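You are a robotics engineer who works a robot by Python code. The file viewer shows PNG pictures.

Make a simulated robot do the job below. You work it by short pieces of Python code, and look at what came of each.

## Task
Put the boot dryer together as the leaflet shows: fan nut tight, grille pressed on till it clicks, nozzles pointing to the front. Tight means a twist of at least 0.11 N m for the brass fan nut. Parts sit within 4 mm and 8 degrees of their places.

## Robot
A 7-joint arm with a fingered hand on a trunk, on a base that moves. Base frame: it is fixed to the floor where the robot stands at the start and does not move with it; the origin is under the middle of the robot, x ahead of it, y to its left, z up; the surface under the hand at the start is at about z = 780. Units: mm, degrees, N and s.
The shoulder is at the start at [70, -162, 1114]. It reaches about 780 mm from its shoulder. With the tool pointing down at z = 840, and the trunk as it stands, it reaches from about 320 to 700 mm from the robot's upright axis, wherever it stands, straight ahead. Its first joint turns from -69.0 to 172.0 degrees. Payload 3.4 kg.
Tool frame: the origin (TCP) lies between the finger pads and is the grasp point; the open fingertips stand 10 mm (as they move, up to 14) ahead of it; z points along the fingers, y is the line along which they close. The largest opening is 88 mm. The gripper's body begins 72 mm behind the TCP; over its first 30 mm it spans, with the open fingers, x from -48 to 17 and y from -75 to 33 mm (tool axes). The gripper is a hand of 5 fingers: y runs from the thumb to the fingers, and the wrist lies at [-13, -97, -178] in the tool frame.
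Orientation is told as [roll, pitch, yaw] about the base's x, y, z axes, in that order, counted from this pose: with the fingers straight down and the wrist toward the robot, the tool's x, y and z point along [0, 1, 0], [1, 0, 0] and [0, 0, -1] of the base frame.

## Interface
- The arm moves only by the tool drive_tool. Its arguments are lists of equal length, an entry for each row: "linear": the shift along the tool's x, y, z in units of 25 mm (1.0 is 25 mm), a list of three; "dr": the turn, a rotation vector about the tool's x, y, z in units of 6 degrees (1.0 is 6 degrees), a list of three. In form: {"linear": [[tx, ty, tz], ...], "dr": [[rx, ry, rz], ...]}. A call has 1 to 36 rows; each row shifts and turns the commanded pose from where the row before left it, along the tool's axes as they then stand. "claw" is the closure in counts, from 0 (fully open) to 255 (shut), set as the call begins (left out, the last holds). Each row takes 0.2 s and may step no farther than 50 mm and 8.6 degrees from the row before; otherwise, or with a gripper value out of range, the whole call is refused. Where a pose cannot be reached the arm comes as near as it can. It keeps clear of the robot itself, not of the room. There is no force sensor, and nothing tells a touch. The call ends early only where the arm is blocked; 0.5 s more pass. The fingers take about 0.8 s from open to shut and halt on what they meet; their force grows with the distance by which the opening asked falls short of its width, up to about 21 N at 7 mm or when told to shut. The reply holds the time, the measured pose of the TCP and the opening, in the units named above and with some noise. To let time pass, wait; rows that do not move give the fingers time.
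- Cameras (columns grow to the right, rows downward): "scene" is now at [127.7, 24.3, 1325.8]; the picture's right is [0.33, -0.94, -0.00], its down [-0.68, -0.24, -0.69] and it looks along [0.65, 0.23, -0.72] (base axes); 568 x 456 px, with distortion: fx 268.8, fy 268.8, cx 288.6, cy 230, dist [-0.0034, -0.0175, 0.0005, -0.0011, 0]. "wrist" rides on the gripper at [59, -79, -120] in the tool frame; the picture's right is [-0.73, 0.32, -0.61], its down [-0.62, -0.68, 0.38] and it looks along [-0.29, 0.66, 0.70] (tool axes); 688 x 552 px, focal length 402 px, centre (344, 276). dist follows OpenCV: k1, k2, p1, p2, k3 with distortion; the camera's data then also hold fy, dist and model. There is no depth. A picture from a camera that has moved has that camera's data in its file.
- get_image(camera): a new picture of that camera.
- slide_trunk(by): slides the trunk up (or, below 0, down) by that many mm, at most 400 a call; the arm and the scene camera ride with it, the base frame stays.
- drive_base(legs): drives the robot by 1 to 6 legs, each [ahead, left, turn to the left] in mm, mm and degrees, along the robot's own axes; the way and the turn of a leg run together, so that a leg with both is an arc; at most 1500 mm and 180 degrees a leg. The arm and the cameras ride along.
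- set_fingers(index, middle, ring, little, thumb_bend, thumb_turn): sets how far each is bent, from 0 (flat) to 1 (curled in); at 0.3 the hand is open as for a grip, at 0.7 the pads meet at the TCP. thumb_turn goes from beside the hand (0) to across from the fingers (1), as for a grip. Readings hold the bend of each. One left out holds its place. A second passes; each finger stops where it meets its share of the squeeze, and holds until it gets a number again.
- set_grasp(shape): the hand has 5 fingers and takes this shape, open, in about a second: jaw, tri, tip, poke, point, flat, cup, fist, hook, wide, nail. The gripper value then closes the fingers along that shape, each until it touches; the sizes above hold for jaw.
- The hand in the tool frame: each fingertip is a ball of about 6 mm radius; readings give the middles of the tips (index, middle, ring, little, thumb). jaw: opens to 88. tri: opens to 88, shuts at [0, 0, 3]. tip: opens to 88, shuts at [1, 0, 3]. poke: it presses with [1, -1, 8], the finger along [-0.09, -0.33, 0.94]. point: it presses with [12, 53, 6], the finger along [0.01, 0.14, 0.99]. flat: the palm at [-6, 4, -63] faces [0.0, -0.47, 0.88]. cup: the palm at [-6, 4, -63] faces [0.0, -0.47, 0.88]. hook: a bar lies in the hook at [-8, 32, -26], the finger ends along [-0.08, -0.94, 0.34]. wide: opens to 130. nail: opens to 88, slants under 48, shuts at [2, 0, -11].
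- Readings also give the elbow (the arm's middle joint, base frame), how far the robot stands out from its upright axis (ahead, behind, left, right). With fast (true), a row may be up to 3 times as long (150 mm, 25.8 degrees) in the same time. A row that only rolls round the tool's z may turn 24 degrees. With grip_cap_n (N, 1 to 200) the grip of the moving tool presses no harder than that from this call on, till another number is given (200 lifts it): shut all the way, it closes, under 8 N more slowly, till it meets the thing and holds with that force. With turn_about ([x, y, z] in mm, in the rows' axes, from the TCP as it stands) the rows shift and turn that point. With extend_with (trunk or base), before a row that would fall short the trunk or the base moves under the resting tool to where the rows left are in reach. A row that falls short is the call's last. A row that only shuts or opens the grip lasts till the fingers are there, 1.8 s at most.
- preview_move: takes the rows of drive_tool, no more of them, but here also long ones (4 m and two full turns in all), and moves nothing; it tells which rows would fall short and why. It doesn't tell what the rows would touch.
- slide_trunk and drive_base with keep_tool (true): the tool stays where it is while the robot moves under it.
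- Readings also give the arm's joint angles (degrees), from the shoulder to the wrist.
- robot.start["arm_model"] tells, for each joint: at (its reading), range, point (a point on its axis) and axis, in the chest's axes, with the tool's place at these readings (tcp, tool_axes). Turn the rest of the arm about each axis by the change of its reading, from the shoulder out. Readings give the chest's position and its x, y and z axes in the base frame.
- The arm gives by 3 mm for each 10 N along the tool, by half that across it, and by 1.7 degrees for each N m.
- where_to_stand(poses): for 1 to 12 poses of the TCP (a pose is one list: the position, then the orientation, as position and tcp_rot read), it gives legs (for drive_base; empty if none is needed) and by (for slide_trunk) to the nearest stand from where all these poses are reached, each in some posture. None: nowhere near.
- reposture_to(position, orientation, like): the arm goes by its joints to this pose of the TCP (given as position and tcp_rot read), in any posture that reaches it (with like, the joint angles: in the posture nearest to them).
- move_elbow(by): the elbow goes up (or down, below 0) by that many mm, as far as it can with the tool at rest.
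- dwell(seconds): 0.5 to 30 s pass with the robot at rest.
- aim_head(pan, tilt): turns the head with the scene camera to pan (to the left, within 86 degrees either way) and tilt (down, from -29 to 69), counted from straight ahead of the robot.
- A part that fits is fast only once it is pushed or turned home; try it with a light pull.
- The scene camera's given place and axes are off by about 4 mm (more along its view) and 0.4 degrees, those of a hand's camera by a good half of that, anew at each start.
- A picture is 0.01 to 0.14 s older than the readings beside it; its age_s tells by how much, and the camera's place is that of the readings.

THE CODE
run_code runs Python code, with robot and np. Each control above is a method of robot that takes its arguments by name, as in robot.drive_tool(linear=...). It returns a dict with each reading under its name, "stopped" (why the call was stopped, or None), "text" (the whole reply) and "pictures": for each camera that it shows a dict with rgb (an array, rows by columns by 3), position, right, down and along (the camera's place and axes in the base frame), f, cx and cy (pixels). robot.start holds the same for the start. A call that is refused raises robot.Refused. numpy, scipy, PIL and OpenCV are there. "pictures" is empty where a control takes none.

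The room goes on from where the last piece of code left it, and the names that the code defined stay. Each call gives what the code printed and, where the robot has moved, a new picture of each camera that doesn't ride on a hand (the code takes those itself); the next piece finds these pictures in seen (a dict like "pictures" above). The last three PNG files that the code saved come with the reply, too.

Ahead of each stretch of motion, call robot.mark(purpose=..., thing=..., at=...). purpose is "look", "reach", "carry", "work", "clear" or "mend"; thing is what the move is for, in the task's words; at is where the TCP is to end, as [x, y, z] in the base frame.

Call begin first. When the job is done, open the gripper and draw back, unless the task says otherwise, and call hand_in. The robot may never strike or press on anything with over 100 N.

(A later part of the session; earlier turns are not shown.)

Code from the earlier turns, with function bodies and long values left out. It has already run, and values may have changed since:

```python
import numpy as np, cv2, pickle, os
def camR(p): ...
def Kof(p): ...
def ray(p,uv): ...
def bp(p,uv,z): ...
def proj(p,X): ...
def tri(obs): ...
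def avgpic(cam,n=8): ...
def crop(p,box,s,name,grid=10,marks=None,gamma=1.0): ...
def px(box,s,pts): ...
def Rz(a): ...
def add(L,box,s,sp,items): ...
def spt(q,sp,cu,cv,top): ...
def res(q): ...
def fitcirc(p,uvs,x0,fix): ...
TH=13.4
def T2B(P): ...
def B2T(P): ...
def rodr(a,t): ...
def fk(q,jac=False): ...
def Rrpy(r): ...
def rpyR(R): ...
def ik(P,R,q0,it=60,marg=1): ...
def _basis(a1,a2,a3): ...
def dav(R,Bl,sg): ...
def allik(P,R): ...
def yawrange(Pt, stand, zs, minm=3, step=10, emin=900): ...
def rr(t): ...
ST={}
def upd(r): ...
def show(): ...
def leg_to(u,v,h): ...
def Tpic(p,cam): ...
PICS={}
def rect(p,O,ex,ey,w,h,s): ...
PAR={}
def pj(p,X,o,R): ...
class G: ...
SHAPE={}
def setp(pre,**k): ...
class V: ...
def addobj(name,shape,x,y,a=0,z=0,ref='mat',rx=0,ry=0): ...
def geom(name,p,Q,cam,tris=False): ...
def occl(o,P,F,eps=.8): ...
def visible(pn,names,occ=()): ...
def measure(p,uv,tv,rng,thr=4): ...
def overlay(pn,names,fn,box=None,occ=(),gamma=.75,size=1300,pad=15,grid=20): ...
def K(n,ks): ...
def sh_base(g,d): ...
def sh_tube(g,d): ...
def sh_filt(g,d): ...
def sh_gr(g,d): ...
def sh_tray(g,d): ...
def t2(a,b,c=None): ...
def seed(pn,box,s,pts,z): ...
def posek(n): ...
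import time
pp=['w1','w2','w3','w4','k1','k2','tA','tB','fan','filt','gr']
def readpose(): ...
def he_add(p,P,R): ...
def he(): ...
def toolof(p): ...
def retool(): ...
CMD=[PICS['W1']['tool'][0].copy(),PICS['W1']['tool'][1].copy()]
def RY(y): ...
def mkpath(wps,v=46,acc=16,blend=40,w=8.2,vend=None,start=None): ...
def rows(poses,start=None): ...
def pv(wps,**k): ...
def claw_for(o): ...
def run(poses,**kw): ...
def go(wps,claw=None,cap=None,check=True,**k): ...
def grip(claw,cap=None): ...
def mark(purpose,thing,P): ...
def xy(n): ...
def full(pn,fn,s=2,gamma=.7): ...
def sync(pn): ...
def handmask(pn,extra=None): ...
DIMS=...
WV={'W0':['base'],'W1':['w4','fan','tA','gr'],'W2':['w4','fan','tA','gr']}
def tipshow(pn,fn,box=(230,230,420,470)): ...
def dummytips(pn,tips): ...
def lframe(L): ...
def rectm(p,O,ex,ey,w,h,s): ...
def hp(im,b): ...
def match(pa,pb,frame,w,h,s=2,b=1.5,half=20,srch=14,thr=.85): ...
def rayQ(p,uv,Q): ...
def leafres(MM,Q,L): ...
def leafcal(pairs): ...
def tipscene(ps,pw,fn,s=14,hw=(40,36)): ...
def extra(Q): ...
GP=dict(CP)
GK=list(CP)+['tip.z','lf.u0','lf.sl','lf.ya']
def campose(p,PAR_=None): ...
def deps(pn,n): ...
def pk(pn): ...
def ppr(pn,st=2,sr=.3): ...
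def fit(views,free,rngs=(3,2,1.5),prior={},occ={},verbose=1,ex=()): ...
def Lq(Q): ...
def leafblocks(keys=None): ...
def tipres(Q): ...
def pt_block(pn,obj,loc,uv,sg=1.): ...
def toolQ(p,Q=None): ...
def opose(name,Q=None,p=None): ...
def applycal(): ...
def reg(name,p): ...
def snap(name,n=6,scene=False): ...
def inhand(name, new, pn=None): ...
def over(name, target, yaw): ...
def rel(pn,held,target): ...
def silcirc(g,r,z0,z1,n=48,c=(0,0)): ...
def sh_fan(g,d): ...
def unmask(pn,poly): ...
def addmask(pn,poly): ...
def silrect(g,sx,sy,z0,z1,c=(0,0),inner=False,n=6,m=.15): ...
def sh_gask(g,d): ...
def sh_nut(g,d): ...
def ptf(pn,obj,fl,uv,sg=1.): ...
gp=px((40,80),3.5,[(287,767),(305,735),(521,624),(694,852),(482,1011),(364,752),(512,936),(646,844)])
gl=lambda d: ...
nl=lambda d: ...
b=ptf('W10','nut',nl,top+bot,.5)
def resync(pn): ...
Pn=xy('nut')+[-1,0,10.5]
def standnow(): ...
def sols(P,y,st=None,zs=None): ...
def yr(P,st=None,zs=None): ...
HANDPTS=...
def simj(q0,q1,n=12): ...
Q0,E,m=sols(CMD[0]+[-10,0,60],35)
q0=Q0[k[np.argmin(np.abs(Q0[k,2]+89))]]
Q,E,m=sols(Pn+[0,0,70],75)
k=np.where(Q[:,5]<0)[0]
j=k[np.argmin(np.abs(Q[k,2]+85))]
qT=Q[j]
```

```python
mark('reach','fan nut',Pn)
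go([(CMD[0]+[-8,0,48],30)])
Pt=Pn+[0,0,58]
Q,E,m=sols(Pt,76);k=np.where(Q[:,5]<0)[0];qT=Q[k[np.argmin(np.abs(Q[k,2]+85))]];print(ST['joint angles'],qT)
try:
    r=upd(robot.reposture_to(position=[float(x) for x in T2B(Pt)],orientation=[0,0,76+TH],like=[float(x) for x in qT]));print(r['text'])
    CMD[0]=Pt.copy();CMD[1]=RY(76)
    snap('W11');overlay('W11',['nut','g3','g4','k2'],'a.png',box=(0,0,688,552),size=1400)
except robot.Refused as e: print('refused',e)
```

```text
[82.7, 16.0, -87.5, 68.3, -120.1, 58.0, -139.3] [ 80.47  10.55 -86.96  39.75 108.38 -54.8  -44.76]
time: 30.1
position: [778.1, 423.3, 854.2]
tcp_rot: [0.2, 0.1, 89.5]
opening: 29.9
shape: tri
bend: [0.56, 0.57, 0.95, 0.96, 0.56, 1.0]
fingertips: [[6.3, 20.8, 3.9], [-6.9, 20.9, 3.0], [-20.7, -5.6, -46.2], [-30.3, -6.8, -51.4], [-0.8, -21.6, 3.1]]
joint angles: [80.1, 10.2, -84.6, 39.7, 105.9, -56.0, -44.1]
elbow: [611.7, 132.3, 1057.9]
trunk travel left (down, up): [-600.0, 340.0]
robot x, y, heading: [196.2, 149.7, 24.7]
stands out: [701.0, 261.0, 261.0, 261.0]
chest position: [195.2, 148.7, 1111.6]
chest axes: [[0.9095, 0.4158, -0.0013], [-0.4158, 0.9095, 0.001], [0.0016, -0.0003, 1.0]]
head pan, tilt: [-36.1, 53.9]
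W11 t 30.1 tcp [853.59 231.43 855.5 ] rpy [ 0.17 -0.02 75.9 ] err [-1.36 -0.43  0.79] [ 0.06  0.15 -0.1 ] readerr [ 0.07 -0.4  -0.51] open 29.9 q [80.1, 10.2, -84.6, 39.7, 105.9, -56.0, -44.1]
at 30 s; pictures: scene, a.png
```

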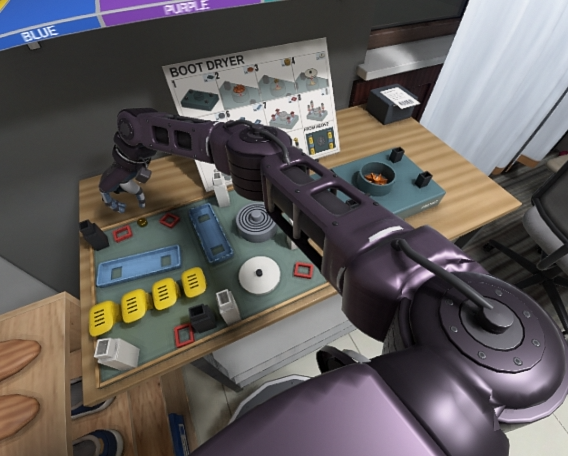

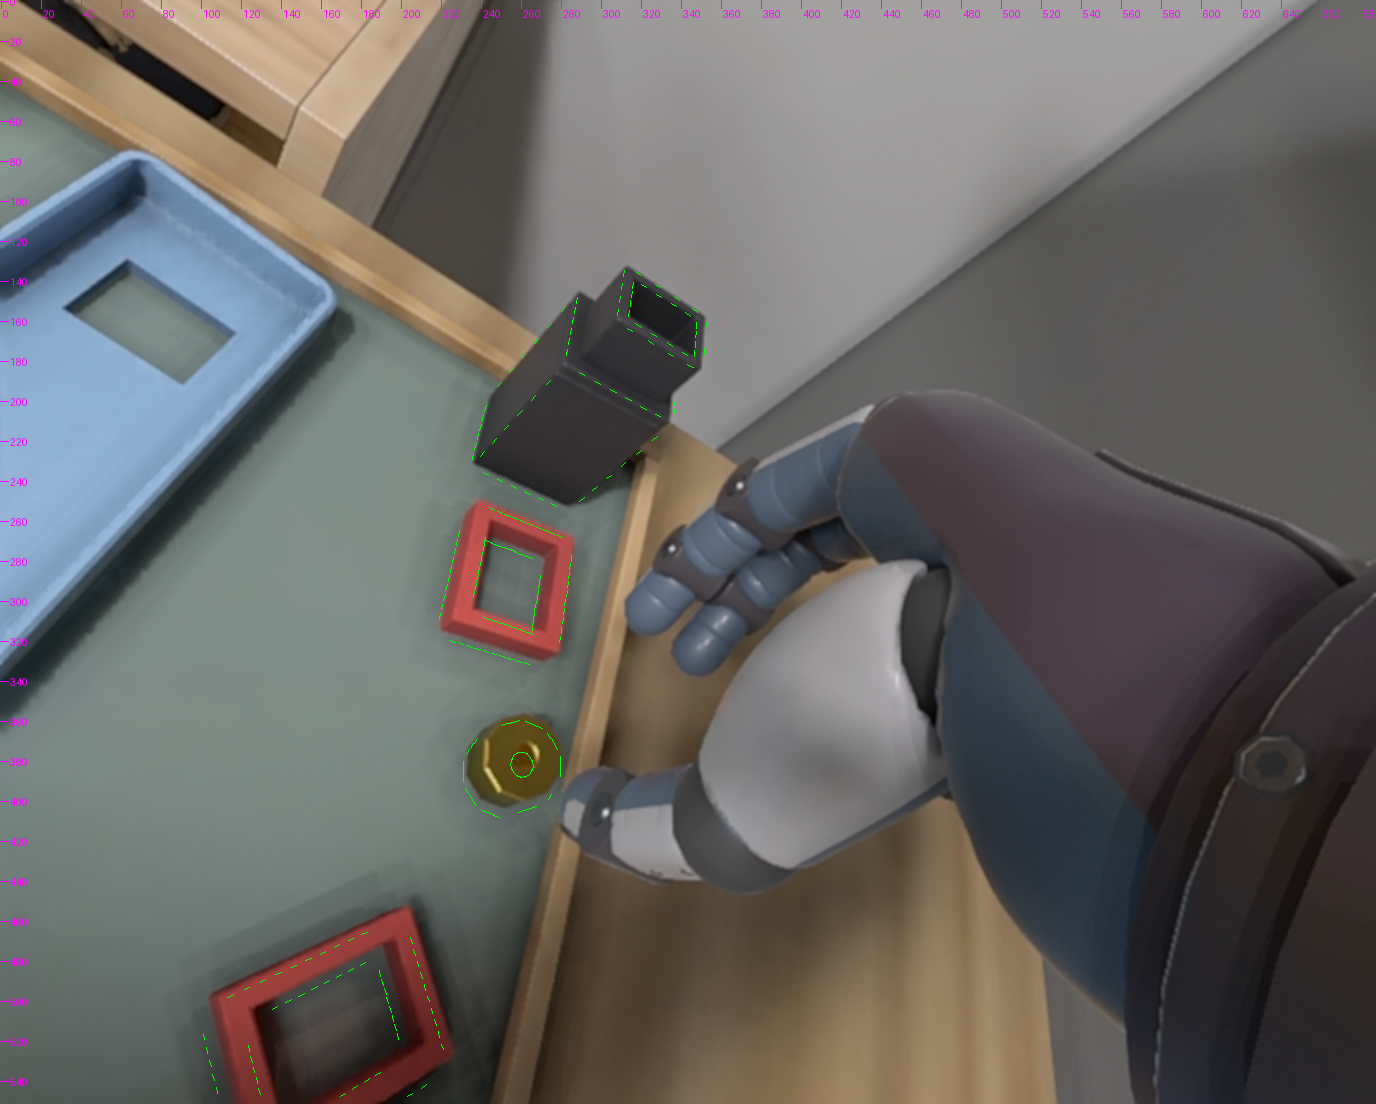

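```python
def sh_tray(g,d):
    g.box(d.su,d.sv,0,d.h,hole=(d.su-2*d.t,d.sv-2*d.t),bot=False,top=False,vert=False,inner=False)
    g.silrect(d.su,d.sv,0,d.h,n=12,m=.12)
    for i in(1,-1): g.silrect(d.iu,d.iv,0,d.f,c=(i*d.du+d.off,0),inner=True,n=6)
SHAPE['Tr']=sh_tray
setp('W11',tx=0,ty=2,tz=1)
fit({'W11':['k2','g4','g3','nut']},pk('W11'),rngs=(6,4,3,2),prior=ppr('W11',3,.2))
WV.update({'W4':['w4','gr','tA'],'W5':['base'],'W6':['base'],'W7':['base'],'W10':['k2','g4','g3','nut'],'W11':['k2','g4','g3','nut','tB']})
OCC={'W5':['fanH'],'W6':['fanH'],'W7':['fanH']}
pp2=pp+['g1','g2','g3','g4']
SCN={'S0':pp2+['base'],'S1':pp2}
def globalfit(rngs=(2,1.5,1.5),verbose=1):
    pr=dict(GP);ks=[]
    for pn in WV: pr.update(ppr(pn,1.1,.12));ks+=pk(pn)
    for pn in('S0','S1','W2s'): pr.update(ppr(pn,1.,.1));ks+=pk(pn)
    names=sorted(set(sum(list(WV.values())+list(SCN.values()),[])))
    fit({**SCN,**WV},GK+ks+[k for n in names for k in posek(n)]+['base.z','mat.z','nut.a']+DIMS+K('Gk','su sv iu iv h')+K('N','r h')+K('Kt','su sv hp pu pv')+['B.t'],rngs=rngs,prior=pr,occ=OCC,verbose=verbose,ex=leafblocks()+[b,ptf('W10','g4',gl,gp,.5),(tipres,{'wrist','scene','tip','W0','W1','W2','S0','S1','W2s'})])
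t0=time.time();globalfit((3,2,1.5,1.5));print(time.time()-t0)
overlay('W11',['nut','g3','g4','k2','tB'],'a.png',size=1400)
print(PICS['W11']['tool'][0]-CMD[0])
```

```text
[W11] tx=2.81(0.4) ty=4.91(0.6) tz=-3.73(0.4) rx=0.02 ry=0.39 rz=0.26
W11/k2 n54 0.80 | W11/g4 n52 1.01 | W11/g3 n18 0.17 | W11/nut n8 1.12
 [wrist] tx=2.35(0.8) ty=-0.20(0.6) tz=-2.74(1.2) rx=-0.11 ry=0.36 rz=0.03 [scene] tx=0.69(1.4) ty=0.81(1.4) tz=0.61(1.5) rx=-0.05 ry=0.21 rz=0.14 [tip] z=0.87(1.3) [lf] u0=899.57(1.6) sl=30.08 ya=-1.05 [W0] tx=-0.75(0.7) ty=0.10(0.6) tz=0.44(0.6) rx=0.04 ry=0.03 rz=-0.01 [W1] tx=-0.37(0.5) ty=-0.86(0.5) tz=0.63(0.5) rx=-0.05 ry=0.12 rz=-0.02 [W2] tx=1.13(0.4) ty=-1.20(0.4) tz=0.44(0.4) rx=-0.04 ry=-0.06 rz=0.03 [W3b] tx=-0.48(0.4) ty=0.15(0.4) tz=-0.47(0.4) rx=0.02 ry=-0.07 rz=-0.03 [W4] tx=-0.19(0.5) ty=0.06(0.4) tz=-0.14(0.4) rx=-0.01 ry=0.01 rz=-0.01 [W5] tx=1.11(0.6) ty=-0.44(0.5) tz=-0.21(0.5) rx=-0.02 ry=-0.02 rz=0.02 [W6] tx=0.25(0.6) ty=0.88(0.5) tz=0.31(0.5) rx=-0.02 ry=-0.05 rz=-0.03 [W7] tx=-0.26(0.5) ty=0.91(0.5) tz=0.55(0.5) rx=-0.02 ry=-0.05 rz=0.03 [W10] tx=-2.39(0.7) ty=-1.44(0.7) tz=1.63(0.6) rx=-0.08 ry=-0.01 rz=-0.00 [W11] tx=1.48(0.7) ty=2.14(0.8) tz=-3.07(0.6) rx=0.02 ry=0.09 rz=-0.02 [S0] tx=-0.15(0.7) ty=-0.59(0.8) tz=-0.30(0.8) rx=0.02 ry=0.01 rz=-0.02 [S1] tx=0.24(0.7) ty=0.29(0.8) tz=0.15(0.8) rx=-0.01 ry=0.00 rz=-0.01 [W2s] tx=0.18(0.8) ty=0.10(0.8) tz=0.08(0.8) rx=-0.01 ry=0.01 rz=0.01 [base] x=695.26(0.9) y=-327.53(0.8) a=-0.11 [fan] x=828.65(0.9) y=-42.20(0.6) [filt] x=599.74(1.5) y=23.26(0.7) [g1] x=572.80(0.9) y=-67.77(0.8) a=-35.77(3.2) [g2] x=547.87(0.9) y=198.09(0.9) a=83.60(3.2) [g3] x=835.82(1.0) y=167.39(0.7) a=-53.04(0.5) [g4] x=843.18(1.0) y=278.37(0.8) a=6.55 [gr] x=731.02(0.8) y=-22.68(0.6) [k1] x=551.53(1.0) y=152.44(0.9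) a=-4.33(3.3) [k2] x=837.33(1.1) y=326.58(0.9) a=-85.17(0.3) [nut] x=857.83(1.0) y=230.50(0.7) [tA] x=757.63(0.9) y=88.90(0.6) a=3.09 [tB] x=732.93(0.9) y=251.21(0.8) a=81.92 [w1] x=646.89(1.1) y=-84.64(0.8) a=-3.91(2.5) [w2] x=545.60(1.0) y=102.48(0.8) a=86.67(1.9) [w3] x=547.58(1.0) y=294.90(1.0) a=73.23(1.8) [w4] x=842.18(0.9) y=28.28(0.6) a=77.80 [base] z=834.41(1.6) [mat] z=785.38(1.5) [nut] a=70.03(0.4) [B] du=51.90 dv=104.84(0.3) h=32.88 hw=35.32 ro=43.91 ri=39.55 su=19.57 sv=25.57 [Wt] h=74.67 hp=16.83 su=27.00 sv=33.50(0.3) pu=20.45 pv=26.19 t=3.11 [Kt] h=55.90(0.3) [Tr] su=169.18(0.8) sv=55.50(0.3) iu=22.17 iv=28.18 du=52.07(0.3) h=13.91(0.3) [Fi] r=43.38(0.4) t=15.46(2.2) hk=9.56(2.1) [Gr] r=48.42 h=32.35(0.5) hk=14.90(1.4) rk=11.30(0.8) [F] r=31.02 h=19.36 rh=8.94 ri=3.52 [Gk] su=31.27 sv=37.33 iu=21.62 iv=27.92 h=8.62(0.3) [N] r=11.23 h=10.43 [Kt] su=26.90 sv=32.62 hp=16.99 pu=19.94 pv=25.88 [B] t=2.80
W0/base n371 0.17 | W1/w4 n61 0.24 | W1/fan n117 0.17 | W1/tA n36 0.10 | W1/gr n18 0.19 | W2/w4 n69 0.11 | W2/fan n104 0.15 | W2/tA n11 0.20 | W2/gr n15 0.08 | W3b/fan n76 0.13 | W3b/w4 n63 0.18 | W3b/gr n14 0.13 | W3b/tA n10 0.03 | W4/w4 n66 0.17 | W4/gr n14 0.14 | W4/tA n9 0.09 | W5/base n183 0.19 | W6/base n199 0.19 | W7/base n190 0.20 | W10/k2 n56 0.16 | W10/g4 n54 0.27 | W10/g3 n39 0.28 | W10/nut n33 0.20 | W11/k2 n49 0.26 | W11/g4 n50 0.61 | W11/g3 n16 0.24 | W11/nut n4 0.59 | W11/tB n30 0.08
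20.363696813583374
[-0.04  1.74 -2.37]
at 30 s; pictures: a.png
```

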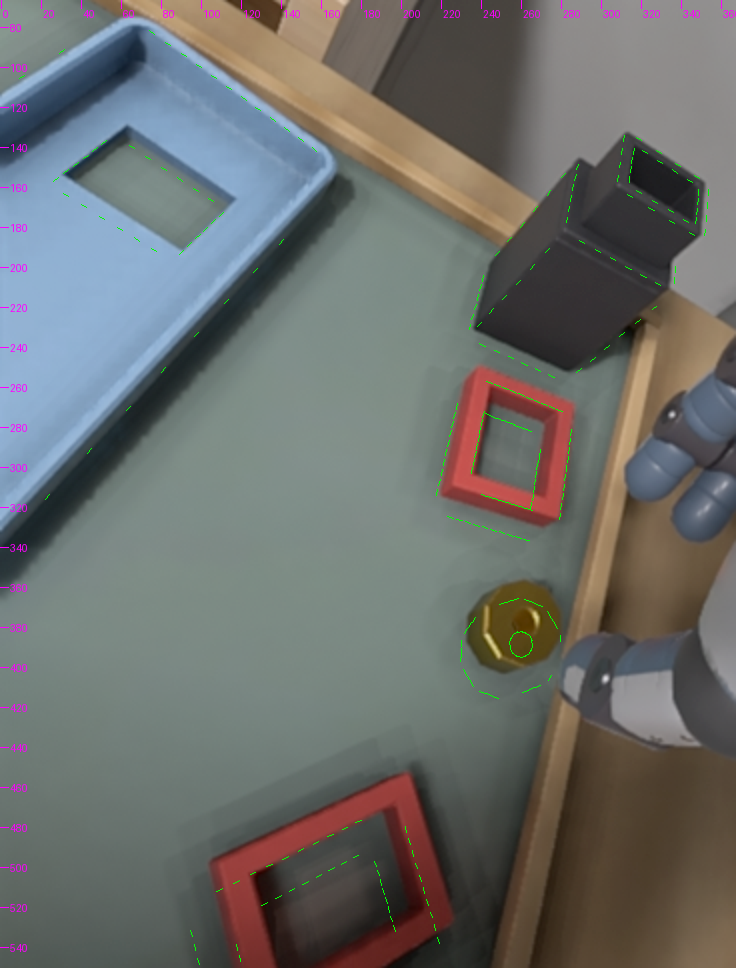

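```python
import itertools
def coarse(pn,names,keys,spans,step=.75,occ=(),sig=1.2,verbose=True):
    p=PICS[pn];vis=visible(pn,names,occ)
    def U(Q):
        o,R=campose(p,Q);return np.vstack([pj(p,geom(n,p,Q,o)[vis[n][0]],o,R) for n in names])
    u0=U(PAR);tv=np.vstack([vis[n][2] for n in names]);nv=np.c_[-tv[:,1],tv[:,0]];J=[]
    for k in keys:
        Q=dict(PAR);Q[k]+=.1;J.append((U(Q)-u0)/.1)
    J=np.array(J);im=np.sqrt(p['rgb'].astype('f4'))*16;im=cv2.GaussianBlur(im,(0,0),sig)
    gx=cv2.Sobel(im,cv2.CV_32F,1,0)/8;gy=cv2.Sobel(im,cv2.CV_32F,0,1)/8;H,W=im.shape[:2]
    stp=step if not np.isscalar(step) else [step]*len(keys)
    D=np.array(list(itertools.product(*[np.arange(-s,s+1e-6,t) for s,t in zip(spans,stp)])));sc=[]
    for c in range(0,len(D),2000):
        u=u0+np.einsum('dk,knc->dnc',D[c:c+2000],J);x=np.clip(np.round(u[...,0]).astype(int),0,W-1);y=np.clip(np.round(u[...,1]).astype(int),0,H-1)
        g=np.linalg.norm(gx[y,x]*nv[None,:,0:1]+gy[y,x]*nv[None,:,1:2],axis=-1);sc.append(np.minimum(g,14).__pow__(.7).mean(1))
    sc=np.concatenate(sc)*(1-.04*((D/np.array(spans))**2).mean(1));d=D[sc.argmax()]
    for k,v in zip(keys,d):PAR[k]+=float(v)
    applycal()
    if verbose:print('coarse',pn,d,round(float(sc.max()),2))
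def locate(pn,names,occ=(),span=5,sr=.15):
    for k in pk(pn):PAR[k]=0.
    coarse(pn,names,pk(pn)[:3],[span]*3,occ=occ)
    fit({pn:names},pk(pn),rngs=(3,2,1.5),prior=ppr(pn,2,sr),occ={pn:occ})
    print('  tool-cmd',PICS[pn]['tool'][0]-PICS[pn]['cmd'][0],'rpy',rpyR(PICS[pn]['tool'][1]))
locate('W11',['nut','g3','g4','k2'],span=7)
coarse('W11',['tB'],K('tB','x y'),[5,5])
globalfit((3,2,1.5,1.5))
overlay('W11',['nut','g3','g4','k2','tB'],'a.png',size=1400)
print(PICS['W11']['tool'][0]-CMD[0])
```

```text
coarse W11 [-0.25 -4.75  2.  ] 5.74
 [W11] tx=-0.59(0.3) ty=-5.06(0.4) tz=2.33(0.3) rx=-0.10 ry=-0.05 rz=-0.00
W11/nut n44 0.38 | W11/g3 n59 0.30 | W11/g4 n72 0.20 | W11/k2 n68 0.24
  tool-cmd [-1.83 -5.7   3.08] rpy [ 0.09  0.06 75.9 ]
coarse W11 [-2.    0.25] 6.18
 [wrist] tx=2.13(0.8) ty=-0.07(0.6) tz=-4.71(1.2) rx=-0.10 ry=0.38 rz=0.02 [scene] tx=0.43(1.4) ty=1.47(1.4) tz=-0.99(1.5) rx=-0.02 ry=0.18 rz=0.15 [tip] z=1.30(1.3) [lf] u0=897.56(1.6) sl=30.07 ya=-1.06 [W0] tx=-0.71(0.7) ty=0.01(0.6) tz=0.47(0.6) rx=0.07 ry=0.05 rz=0.00 [W1] tx=-0.13(0.5) ty=-0.22(0.5) tz=0.60(0.5) rx=-0.04 ry=0.13 rz=-0.03 [W2] tx=1.27(0.4) ty=-0.85(0.4) tz=0.37(0.4) rx=-0.03 ry=-0.07 rz=0.03 [W3b] tx=-0.32(0.4) ty=0.47(0.4) tz=-0.53(0.4) rx=0.03 ry=-0.08 rz=-0.02 [W4] tx=-0.00(0.5) ty=0.37(0.4) tz=-0.18(0.4) rx=0.01 ry=0.01 rz=-0.00 [W5] tx=1.09(0.6) ty=-0.52(0.5) tz=-0.26(0.5) rx=-0.01 ry=-0.02 rz=0.02 [W6] tx=0.24(0.6) ty=0.79(0.5) tz=0.26(0.5) rx=-0.01 ry=-0.04 rz=-0.02 [W7] tx=-0.27(0.5) ty=0.82(0.5) tz=0.49(0.5) rx=-0.01 ry=-0.04 rz=0.04 [W10] tx=-1.22(0.7) ty=-0.04(0.7) tz=-0.63(0.5) rx=0.01 ry=-0.03 rz=-0.02 [W11] tx=0.10(0.7) ty=-0.87(0.8) tz=-0.57(0.6) rx=-0.07 ry=-0.01 rz=-0.01 [S0] tx=-0.01(0.7) ty=-0.21(0.8) tz=-0.33(0.8) rx=0.02 ry=-0.01 rz=-0.01 [S1] tx=0.04(0.7) ty=0.14(0.8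) tz=0.18(0.8) rx=-0.00 ry=0.01 rz=-0.01 [W2s] tx=0.01(0.8) ty=0.04(0.8) tz=0.12(0.8) rx=-0.01 ry=0.01 rz=0.01 [base] x=694.15(0.9) y=-326.55(0.8) a=-0.11 [fan] x=827.36(0.9) y=-41.18(0.6) [filt] x=599.56(1.6) y=24.07(0.7) [g1] x=571.39(0.9) y=-66.78(0.8) a=-35.89(3.3) [g2] x=546.60(0.9) y=198.92(0.9) a=83.26(3.2) [g3] x=834.48(1.0) y=170.40(0.7) a=-53.19(0.3) [g4] x=841.68(1.0) y=279.65(0.8) a=6.56 [gr] x=729.79(0.8) y=-21.70(0.6) [k1] x=550.35(1.0) y=153.38(0.9) a=-4.69(3.2) [k2] x=836.28(1.0) y=327.33(0.9) a=-85.14(0.3) [nut] x=856.24(1.0) y=232.39(0.7) [tA] x=756.89(0.9) y=89.91(0.6) a=3.14 [tB] x=731.40(0.9) y=252.40(0.8) a=82.21 [w1] x=645.60(1.1) y=-83.71(0.7) a=-3.93(2.5) [w2] x=544.36(1.0) y=103.32(0.8) a=86.75(1.9) [w3] x=546.31(1.0) y=295.71(1.0) a=73.29(1.8) [w4] x=840.91(0.9) y=29.25(0.6) a=77.81 [base] z=835.47(1.6) [mat] z=786.72(1.5) [nut] a=69.81(0.4) [B] du=51.93 dv=104.89(0.3) h=32.89 hw=35.33 ro=43.93 ri=39.57 su=19.58 sv=25.59 [Wt] h=74.55 hp=16.81 su=26.98 sv=33.53(0.3) pu=20.47 pv=26.21 t=3.12 [Kt] h=54.09(0.3) [Tr] su=168.39(0.8) sv=55.30(0.3) iu=23.23 iv=28.43 du=52.11(0.3) h=13.61 [Fi] r=43.45(0.4) t=13.70(2.4) hk=9.73(2.0) [Gr] r=48.41 h=32.19(0.5) hk=14.89(1.4) rk=11.30(0.8) [F] r=31.00 h=19.31 rh=8.93 ri=3.52 [Gk] su=30.89 sv=36.85 iu=21.57 iv=27.58 h=8.82 [N] r=11.03 h=10.11 [Kt] su=26.48 sv=32.47 hp=17.53 pu=19.66 pv=25.66 [B] t=2.79
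W0/base n371 0.17 | W1/w4 n62 0.24 | W1/fan n117 0.17 | W1/tA n30 0.08 | W1/gr n18 0.18 | W2/w4 n69 0.12 | W2/fan n104 0.14 | W2/tA n10 0.19 | W2/gr n15 0.08 | W3b/fan n76 0.13 | W3b/w4 n63 0.17 | W3b/gr n14 0.13 | W3b/tA n9 0.08 | W4/w4 n66 0.16 | W4/gr n14 0.14 | W4/tA n10 0.11 | W5/base n183 0.19 | W6/base n199 0.19 | W7/base n190 0.20 | W10/k2 n56 0.12 | W10/g4 n54 0.16 | W10/g3 n40 0.22 | W10/nut n33 0.18 | W11/k2 n70 0.18 | W11/g4 n72 0.10 | W11/g3 n59 0.19 | W11/nut n45 0.28 | W11/tB n47 0.13
[-1.23 -1.45  0.16]
at 30 s; pictures: a.png
```

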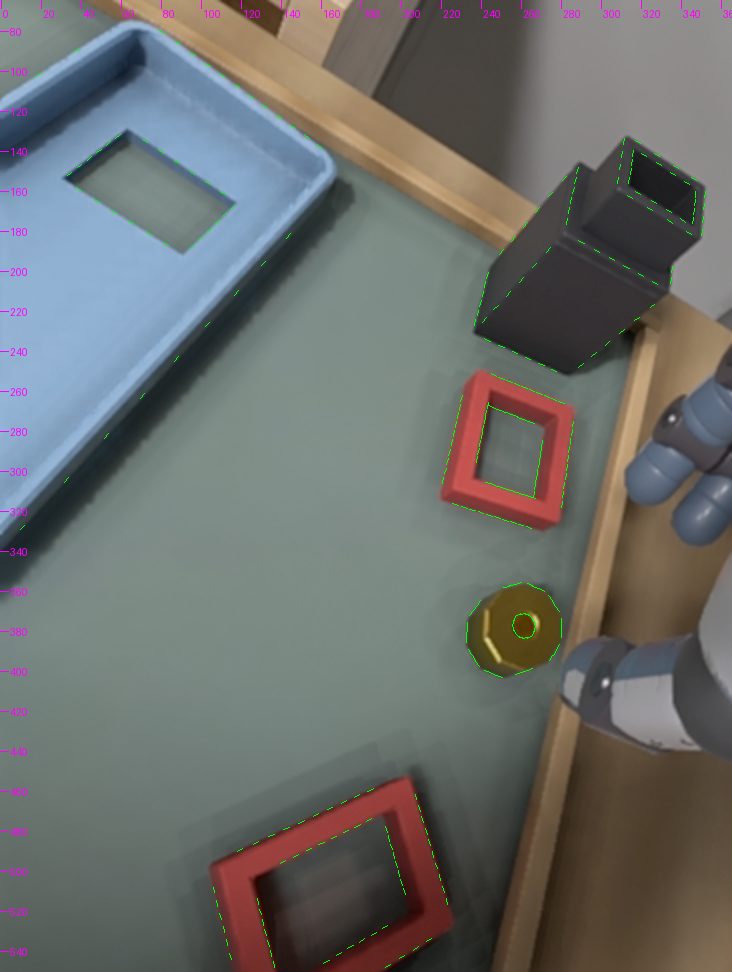

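```python
resync('W11')
Pn=xy('nut')+[-1,-.7,10.5]
go([(Pn+[0,0,25],78),(Pn,78)],acc=10,vend=5,blend=10)
snap('W12');locate('W12',['nut','g4','k2','tB'])
overlay('W12',['nut','g4'],'a.png',box=(220,190,420,440))
```

```text
W12 t 31.7 tcp [854.79 232.06 797.34] rpy [ 0.12 -0.02 77.76] err [-0.45  0.37  0.13] [ 0.05  0.11 -0.24] readerr [ 1.03  0.7  -0.72] open 29.9 q [74.4, 1.6, -79.9, 20.7, 107.6, -56.4, -60.4]
coarse W12 [ 0.25  0.25 -0.5 ] 5.63
 [W12] tx=0.11 ty=-0.22 tz=-0.27 rx=0.05 ry=-0.16 rz=0.09
W12/nut n27 0.27 | W12/g4 n60 0.15 | W12/k2 n67 0.22 | W12/tB n41 0.29
  tool-cmd [-0.1   0.37  0.12] rpy [-0.03 -0.11 77.85]
at 32 s; pictures: scene, a.png
```

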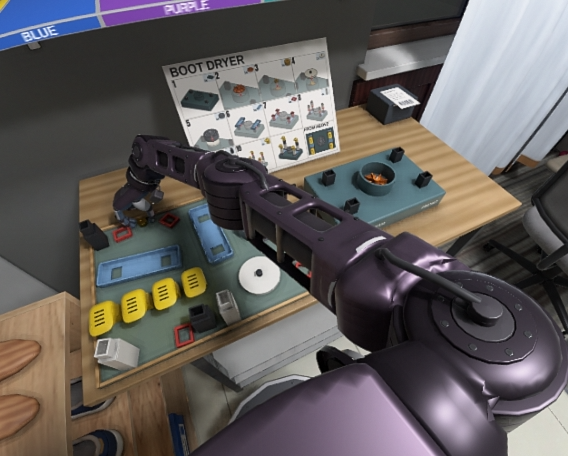

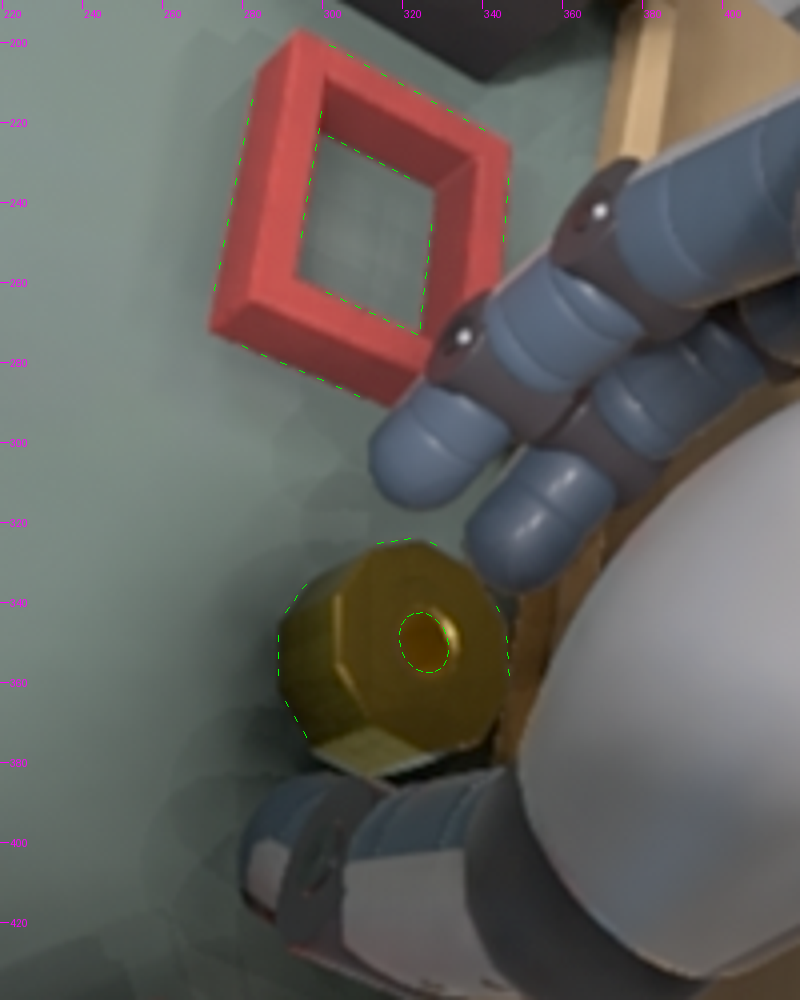

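```python
run([(CMD[0]+[0.3,0,-1.2],CMD[1])])
grip(255,cap=12);print(ST['time'],ST['opening'],ST['fingertips'])
snap('W13');locate('W13',['g4','k2','tB'],span=3)
inhand('nut','nutH','W13')
coarse('W13',['nutH'],K('nutH','x y'),[4,4],step=.5)
fit({'W13':['nutH']},K('nutH','x y a'),rngs=(3,2,1.5))
overlay('W13',['nutH','g4'],'a.png',box=(250,260,400,420))
```

```text
32.9 11.7 [[7.4, 11.5, 3.2], [-7.1, 13.0, 3.2], [-20.7, -5.6, -46.2], [-30.3, -6.8, -51.4], [0.2, -16.2, 3.0]]
W13 t 32.9 tcp [855.16 232.27 797.29] rpy [ 0.08 -0.03 77.74] err [-0.38  0.58  1.27] [ 0.04  0.07 -0.26] readerr [1.62 1.41 0.58] open 11.7 q [74.1, 0.0, -77.5, 17.1, 106.4, -57.1, -62.6]
coarse W13 [ 0.   -0.75  0.  ] 5.72
 [W13] tx=0.07(0.3) ty=-0.59 tz=-0.19(0.3) rx=0.04 ry=-0.12 rz=0.07
W13/g4 n63 0.18 | W13/k2 n67 0.24 | W13/tB n37 0.37
  tool-cmd [-0.14  0.18  1.29] rpy [-0.03 -0.1  77.81]
nutH [  0.67  -0.7  -10.59] -8.00221591299125
coarse W13 [-0.5  0. ] 4.91
 [nutH] x=-0.80 y=-0.92 a=-8.72(4.6)
W13/nutH n13 0.14
at 33 s; pictures: scene, a.png
```

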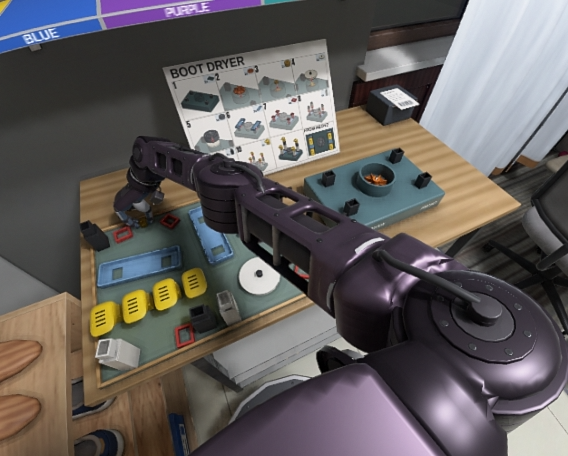

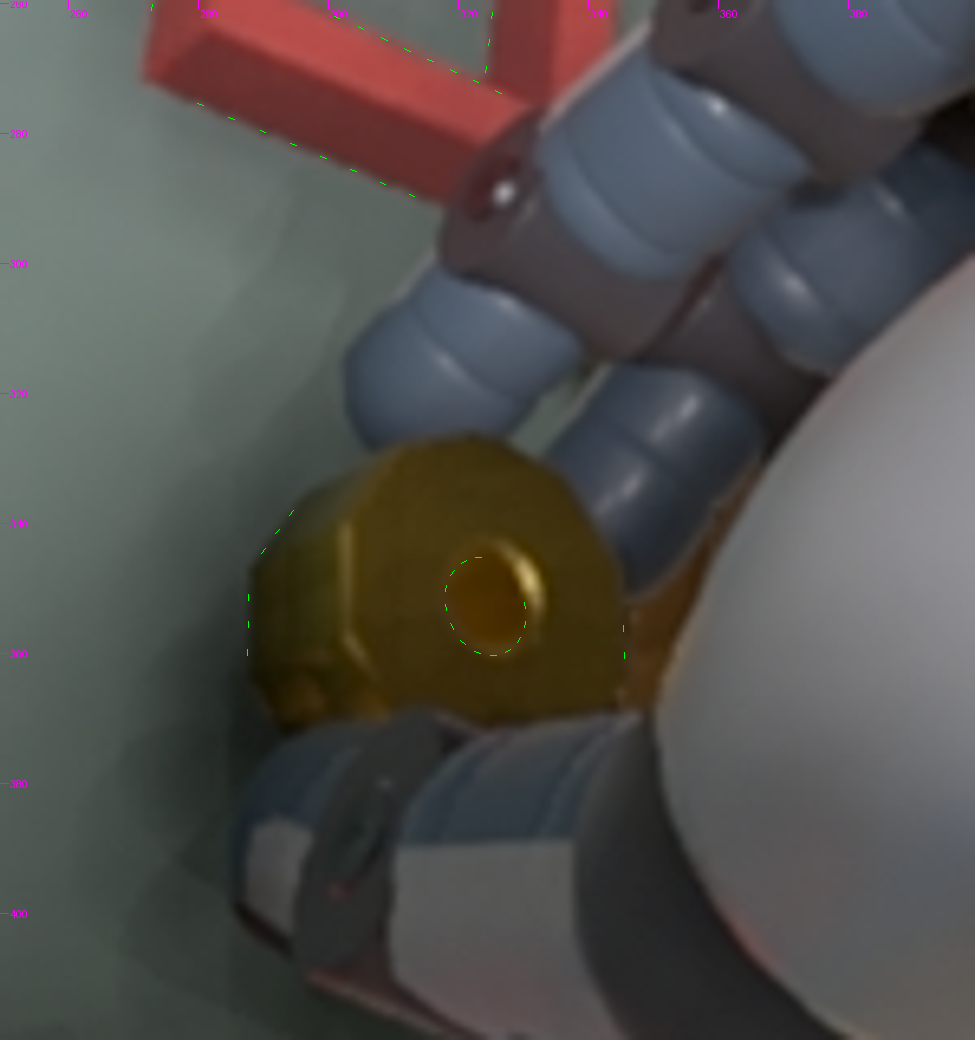

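```python
resync('W13');CMD[0][2]-=1.2
yw=70
Tg=over('nutH',xy('base')+[0,0,35],yw)
mark('carry','fan nut',Tg+[0,0,-12])
wp=[(CMD[0]+[0,0,20],None),(CMD[0]+[-25,-30,125],None),(Tg+[0,0,45],yw),(Tg,yw)]
r=pv(wp+[(Tg+[0,0,-15],yw),(Tg+[0,0,-15],0),(Tg+[0,0,-15],-80)],blend=35)
```

```text
37 rows: would fall short: row 34 (row 34: joint 6 at its end (1 is at the shoulder); short by 0.0 mm and 3.0 degrees; another posture of the arm reaches the last pose; with extend_with the robot looks for a place from which the rows are in reach)
fingertips at the last pose, as now bent (base frame): [[762.0, -162.0, 862.0], [750.0, -169.0, 862.0], [729.0, -158.0, 912.0], [721.0, -161.0, 918.0], [744.0, -140.0, 863.0]]
at 33 s; pictures: scene
```

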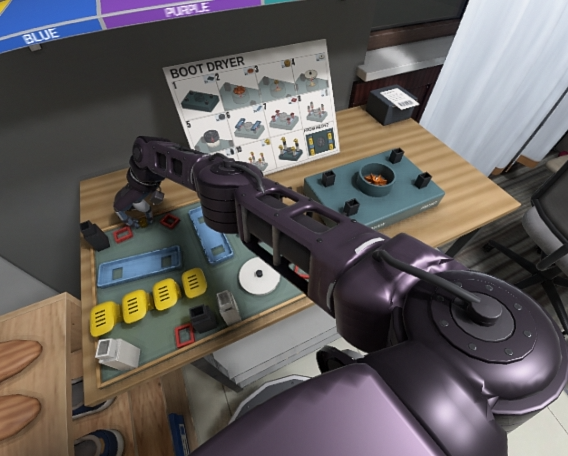

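```python
go(wp,blend=35)
snap('W14',scene=True);print(ST['fingertips'])
locate('W14',['base'],occ=['nutH'])
overlay('W14',['nutH','base','fanS'],'a.png',box=(0,0,688,552),size=1400)
overlay('W14',['nutH'],'b.png',box=(250,280,400,430))
```

```text
W14 t 37.8 tcp [ 695.68 -324.74  881.28] rpy [-0.06  0.08 70.15] err [2.12 0.74 0.22] [-0.1  -0.03  0.15] readerr [1.51 0.76 0.04] open 15.1 q [71.8, 86.4, -82.4, 64.1, 131.0, -77.0, -89.6]
[[8.1, 12.0, 2.7], [-6.9, 12.7, 2.9], [-21.3, -4.3, -55.9], [-31.1, -4.8, -59.0], [0.0, -14.4, 2.3]]
coarse W14 [-1.25 -0.5   1.  ] 4.57
 [W14] tx=-1.08 ty=-0.78 tz=0.47 rx=0.00 ry=0.03 rz=-0.02
W14/base n146 0.23
  tool-cmd [ 0.99 -0.06  0.65] rpy [-0.03  0.09 70.13]
at 38 s; pictures: scene, a.png, b.png
```

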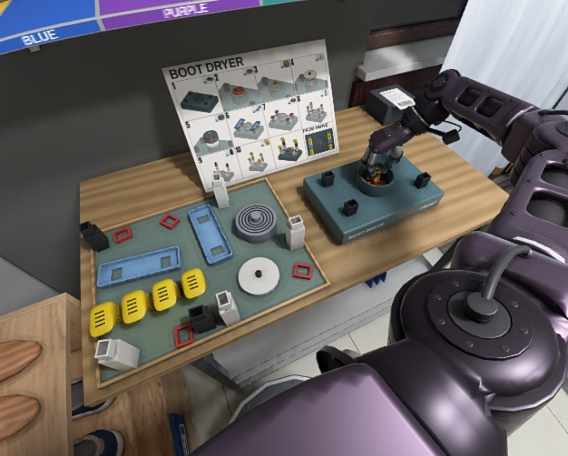

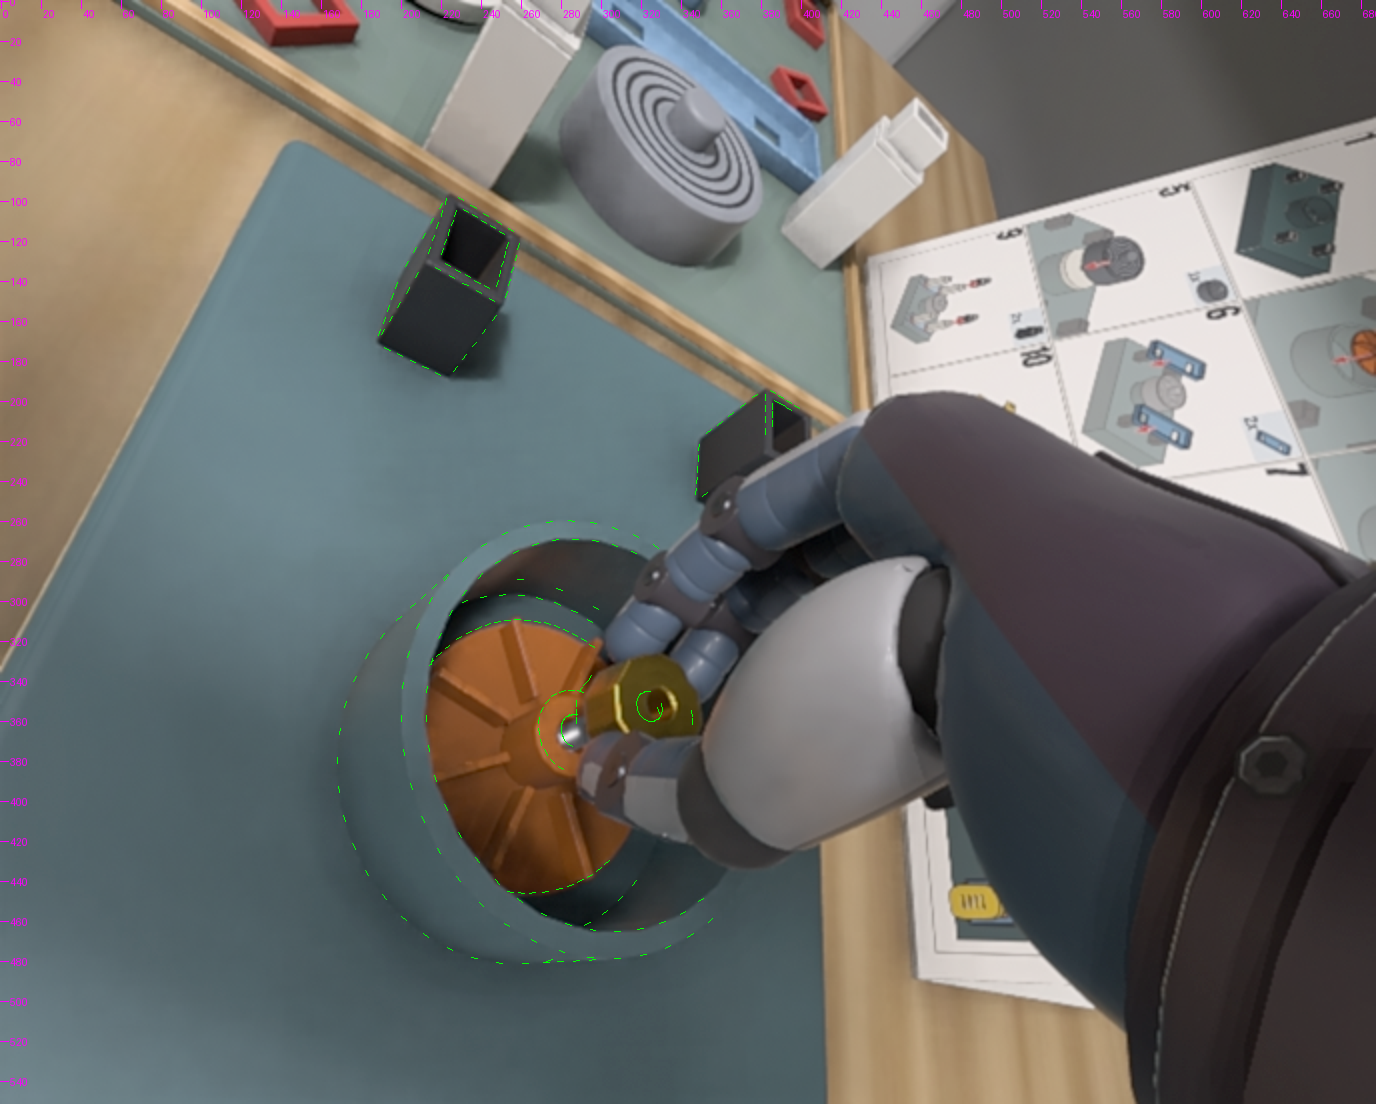

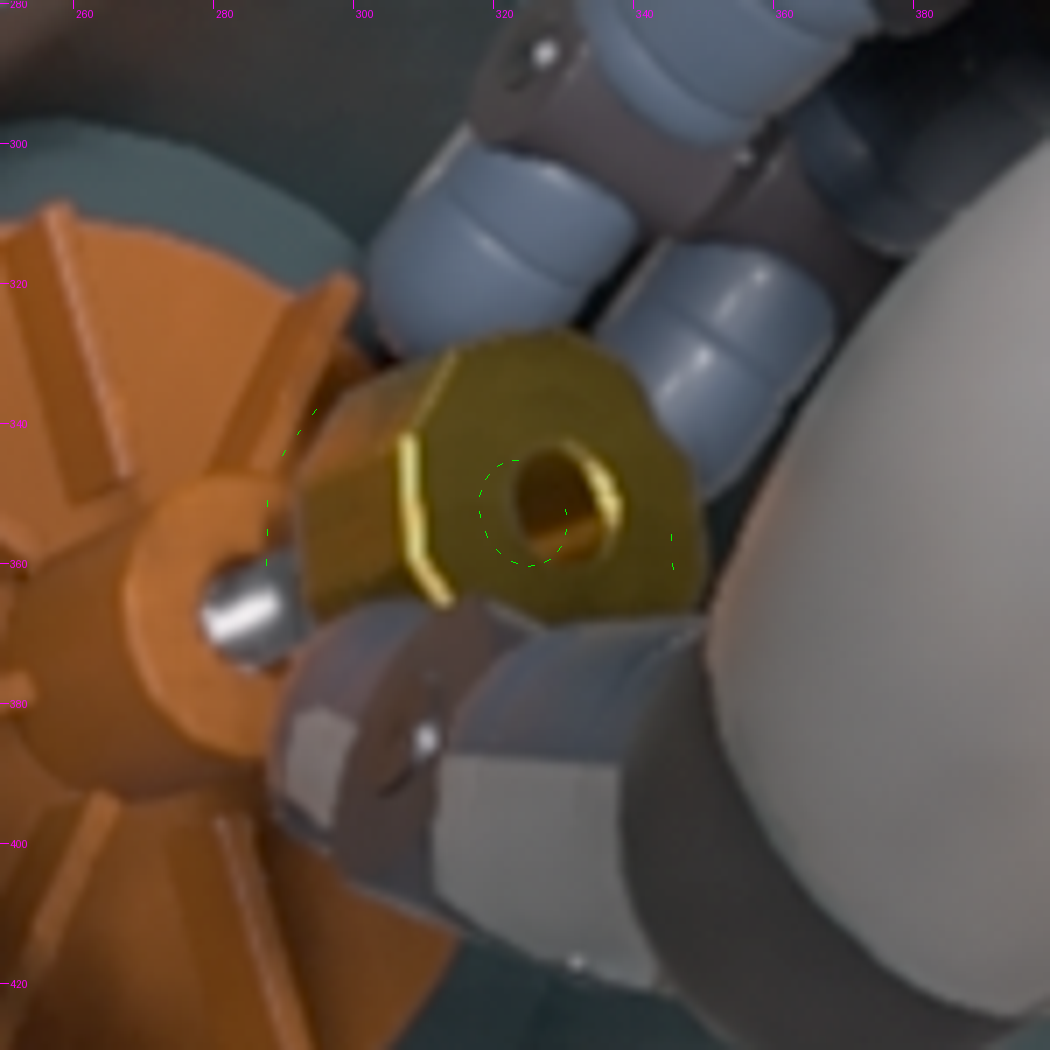

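```python
bx=((250,280),7)
top=px(*bx,[(452,348),(557,325),(632,382),(697,466),(709,580),(405,435),(412,552)]);bot=px(*bx,[(294,475),(345,392)])
R,t=opose('nutH',None,PICS['W14']);A=np.radians(np.arange(10)*36);Vt=np.c_[np.cos(A)*11,np.sin(A)*11,np.full(10,10.1)];U=proj(PICS['W14'],Vt@R.T+t)+[5,-1.5];Ub=proj(PICS['W14'],(Vt*[1,1,0])@R.T+t)+[5,-1.5]
ti2=[int(np.argmin(np.linalg.norm(U-u,axis=1))) for u in top];bi2=[int(np.argmin(np.linalg.norm(Ub-u,axis=1))) for u in bot];print(ti2,bi2)
nl2=lambda d:[(d.r*np.cos(A[i]),d.r*np.sin(A[i]),d.h) for i in ti2]+[(d.r*np.cos(A[i]),d.r*np.sin(A[i]),0) for i in bi2]+[(0,0,d.h)]
b2=ptf('W14','nutH',nl2,np.vstack([top,bot,px(*bx,(562,503))]),.7)
fit({},K('nutH','x y z a rx ry'),rngs=(3,3,3),ex=[b2],prior={'nutH.x':(0,1),'nutH.y':(0,1),'nutH.z':(-10.6,2),'nutH.rx':(0,4),'nutH.ry':(0,4)});print(b2[0](PAR))
fit({'W14':['fanS']},K('fanS','x y z'),rngs=(2,1.5),occ={'W14':['base','nutH']})
overlay('W14',['nutH','fanS'],'b.png',box=(250,280,400,430))
print(rel('W14','nutH',xy('base')))
```

```text
[2, 1, 0, 9, 8, 3, 4] [3, 2]
 [nutH] x=-0.48(0.6) y=-1.75(0.4) z=-9.03(0.8) a=-5.36(0.7) rx=2.46(1.0) ry=1.64(1.0)

[ 0.5  -0.6  -1.26 -0.38  0.18 -1.2  -0.27  0.31 -0.29  0.48 -0.08 -0.45 -0.04  0.38  0.43  0.36  0.7   0.02 -0.19  0.73]
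 [fanS] x=-1.00 y=-0.11 z=0.33(0.3)
W14/fanS n51 0.21
[ -1.89   0.06 -37.21]
at 38 s; pictures: b.png
```

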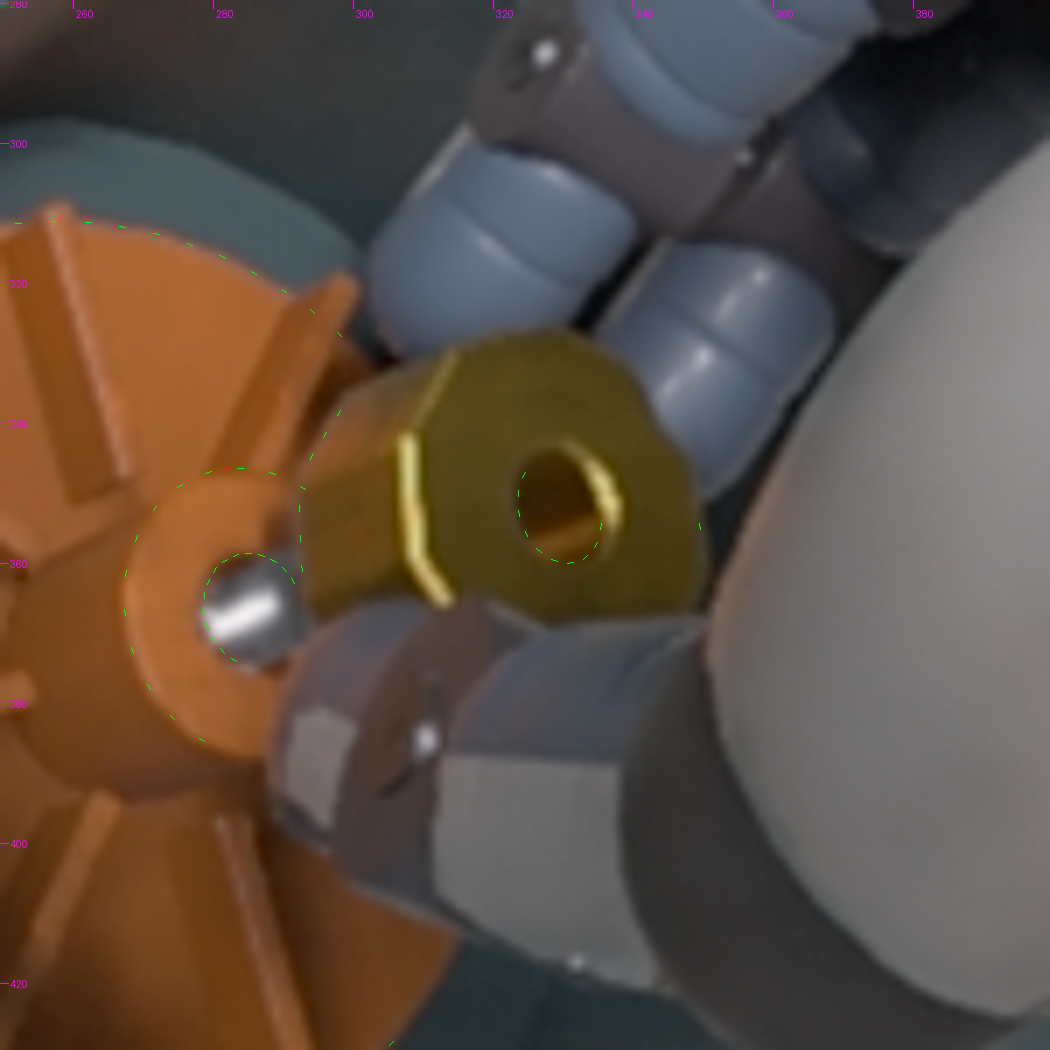

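```python
resync('W14')
SHAFT=xy('base')+[-.7,-.1,0]
d=rel('W14','nutH',SHAFT+[0,0,29]);print(d)
go([(CMD[0]+d,None),(CMD[0]+d+[0,0,-7],None)],acc=4,v=6,vend=2.5,blend=1)
snap('W15');print(ST['fingertips'])
locate('W15',['base'],occ=['nutH'],span=3)
print(rel('W15','nutH',SHAFT))
overlay('W15',['nutH','fanS'],'b.png',box=(250,280,400,430))
```

```text
[-2.59 -0.04 -8.21]
W15 t 39.2 tcp [ 692.19 -326.13  867.58] rpy [-0.21  0.05 69.98] err [ 0.22 -0.54  1.08] [-0.12 -0.18 -0.02] readerr [-1.    1.34  0.5 ] open 16.8 q [69.6, 86.5, -83.3, 64.3, 132.7, -74.7, -91.4]
[[6.8, 11.1, 2.2], [-7.4, 12.7, 1.6], [-21.3, -4.3, -55.9], [-31.1, -4.8, -59.0], [0.0, -14.4, 2.3]]
coarse W15 [-0.75  0.75  0.75] 4.58
 [W15] tx=-0.79 ty=0.54 tz=0.49 rx=0.06 ry=0.04 rz=0.08
W15/base n134 0.26
  tool-cmd [-0.72  0.25  1.57] rpy [-0.15  0.   70.06]
[  0.7   -0.25 -23.57]
at 39 s; pictures: scene, b.png
```

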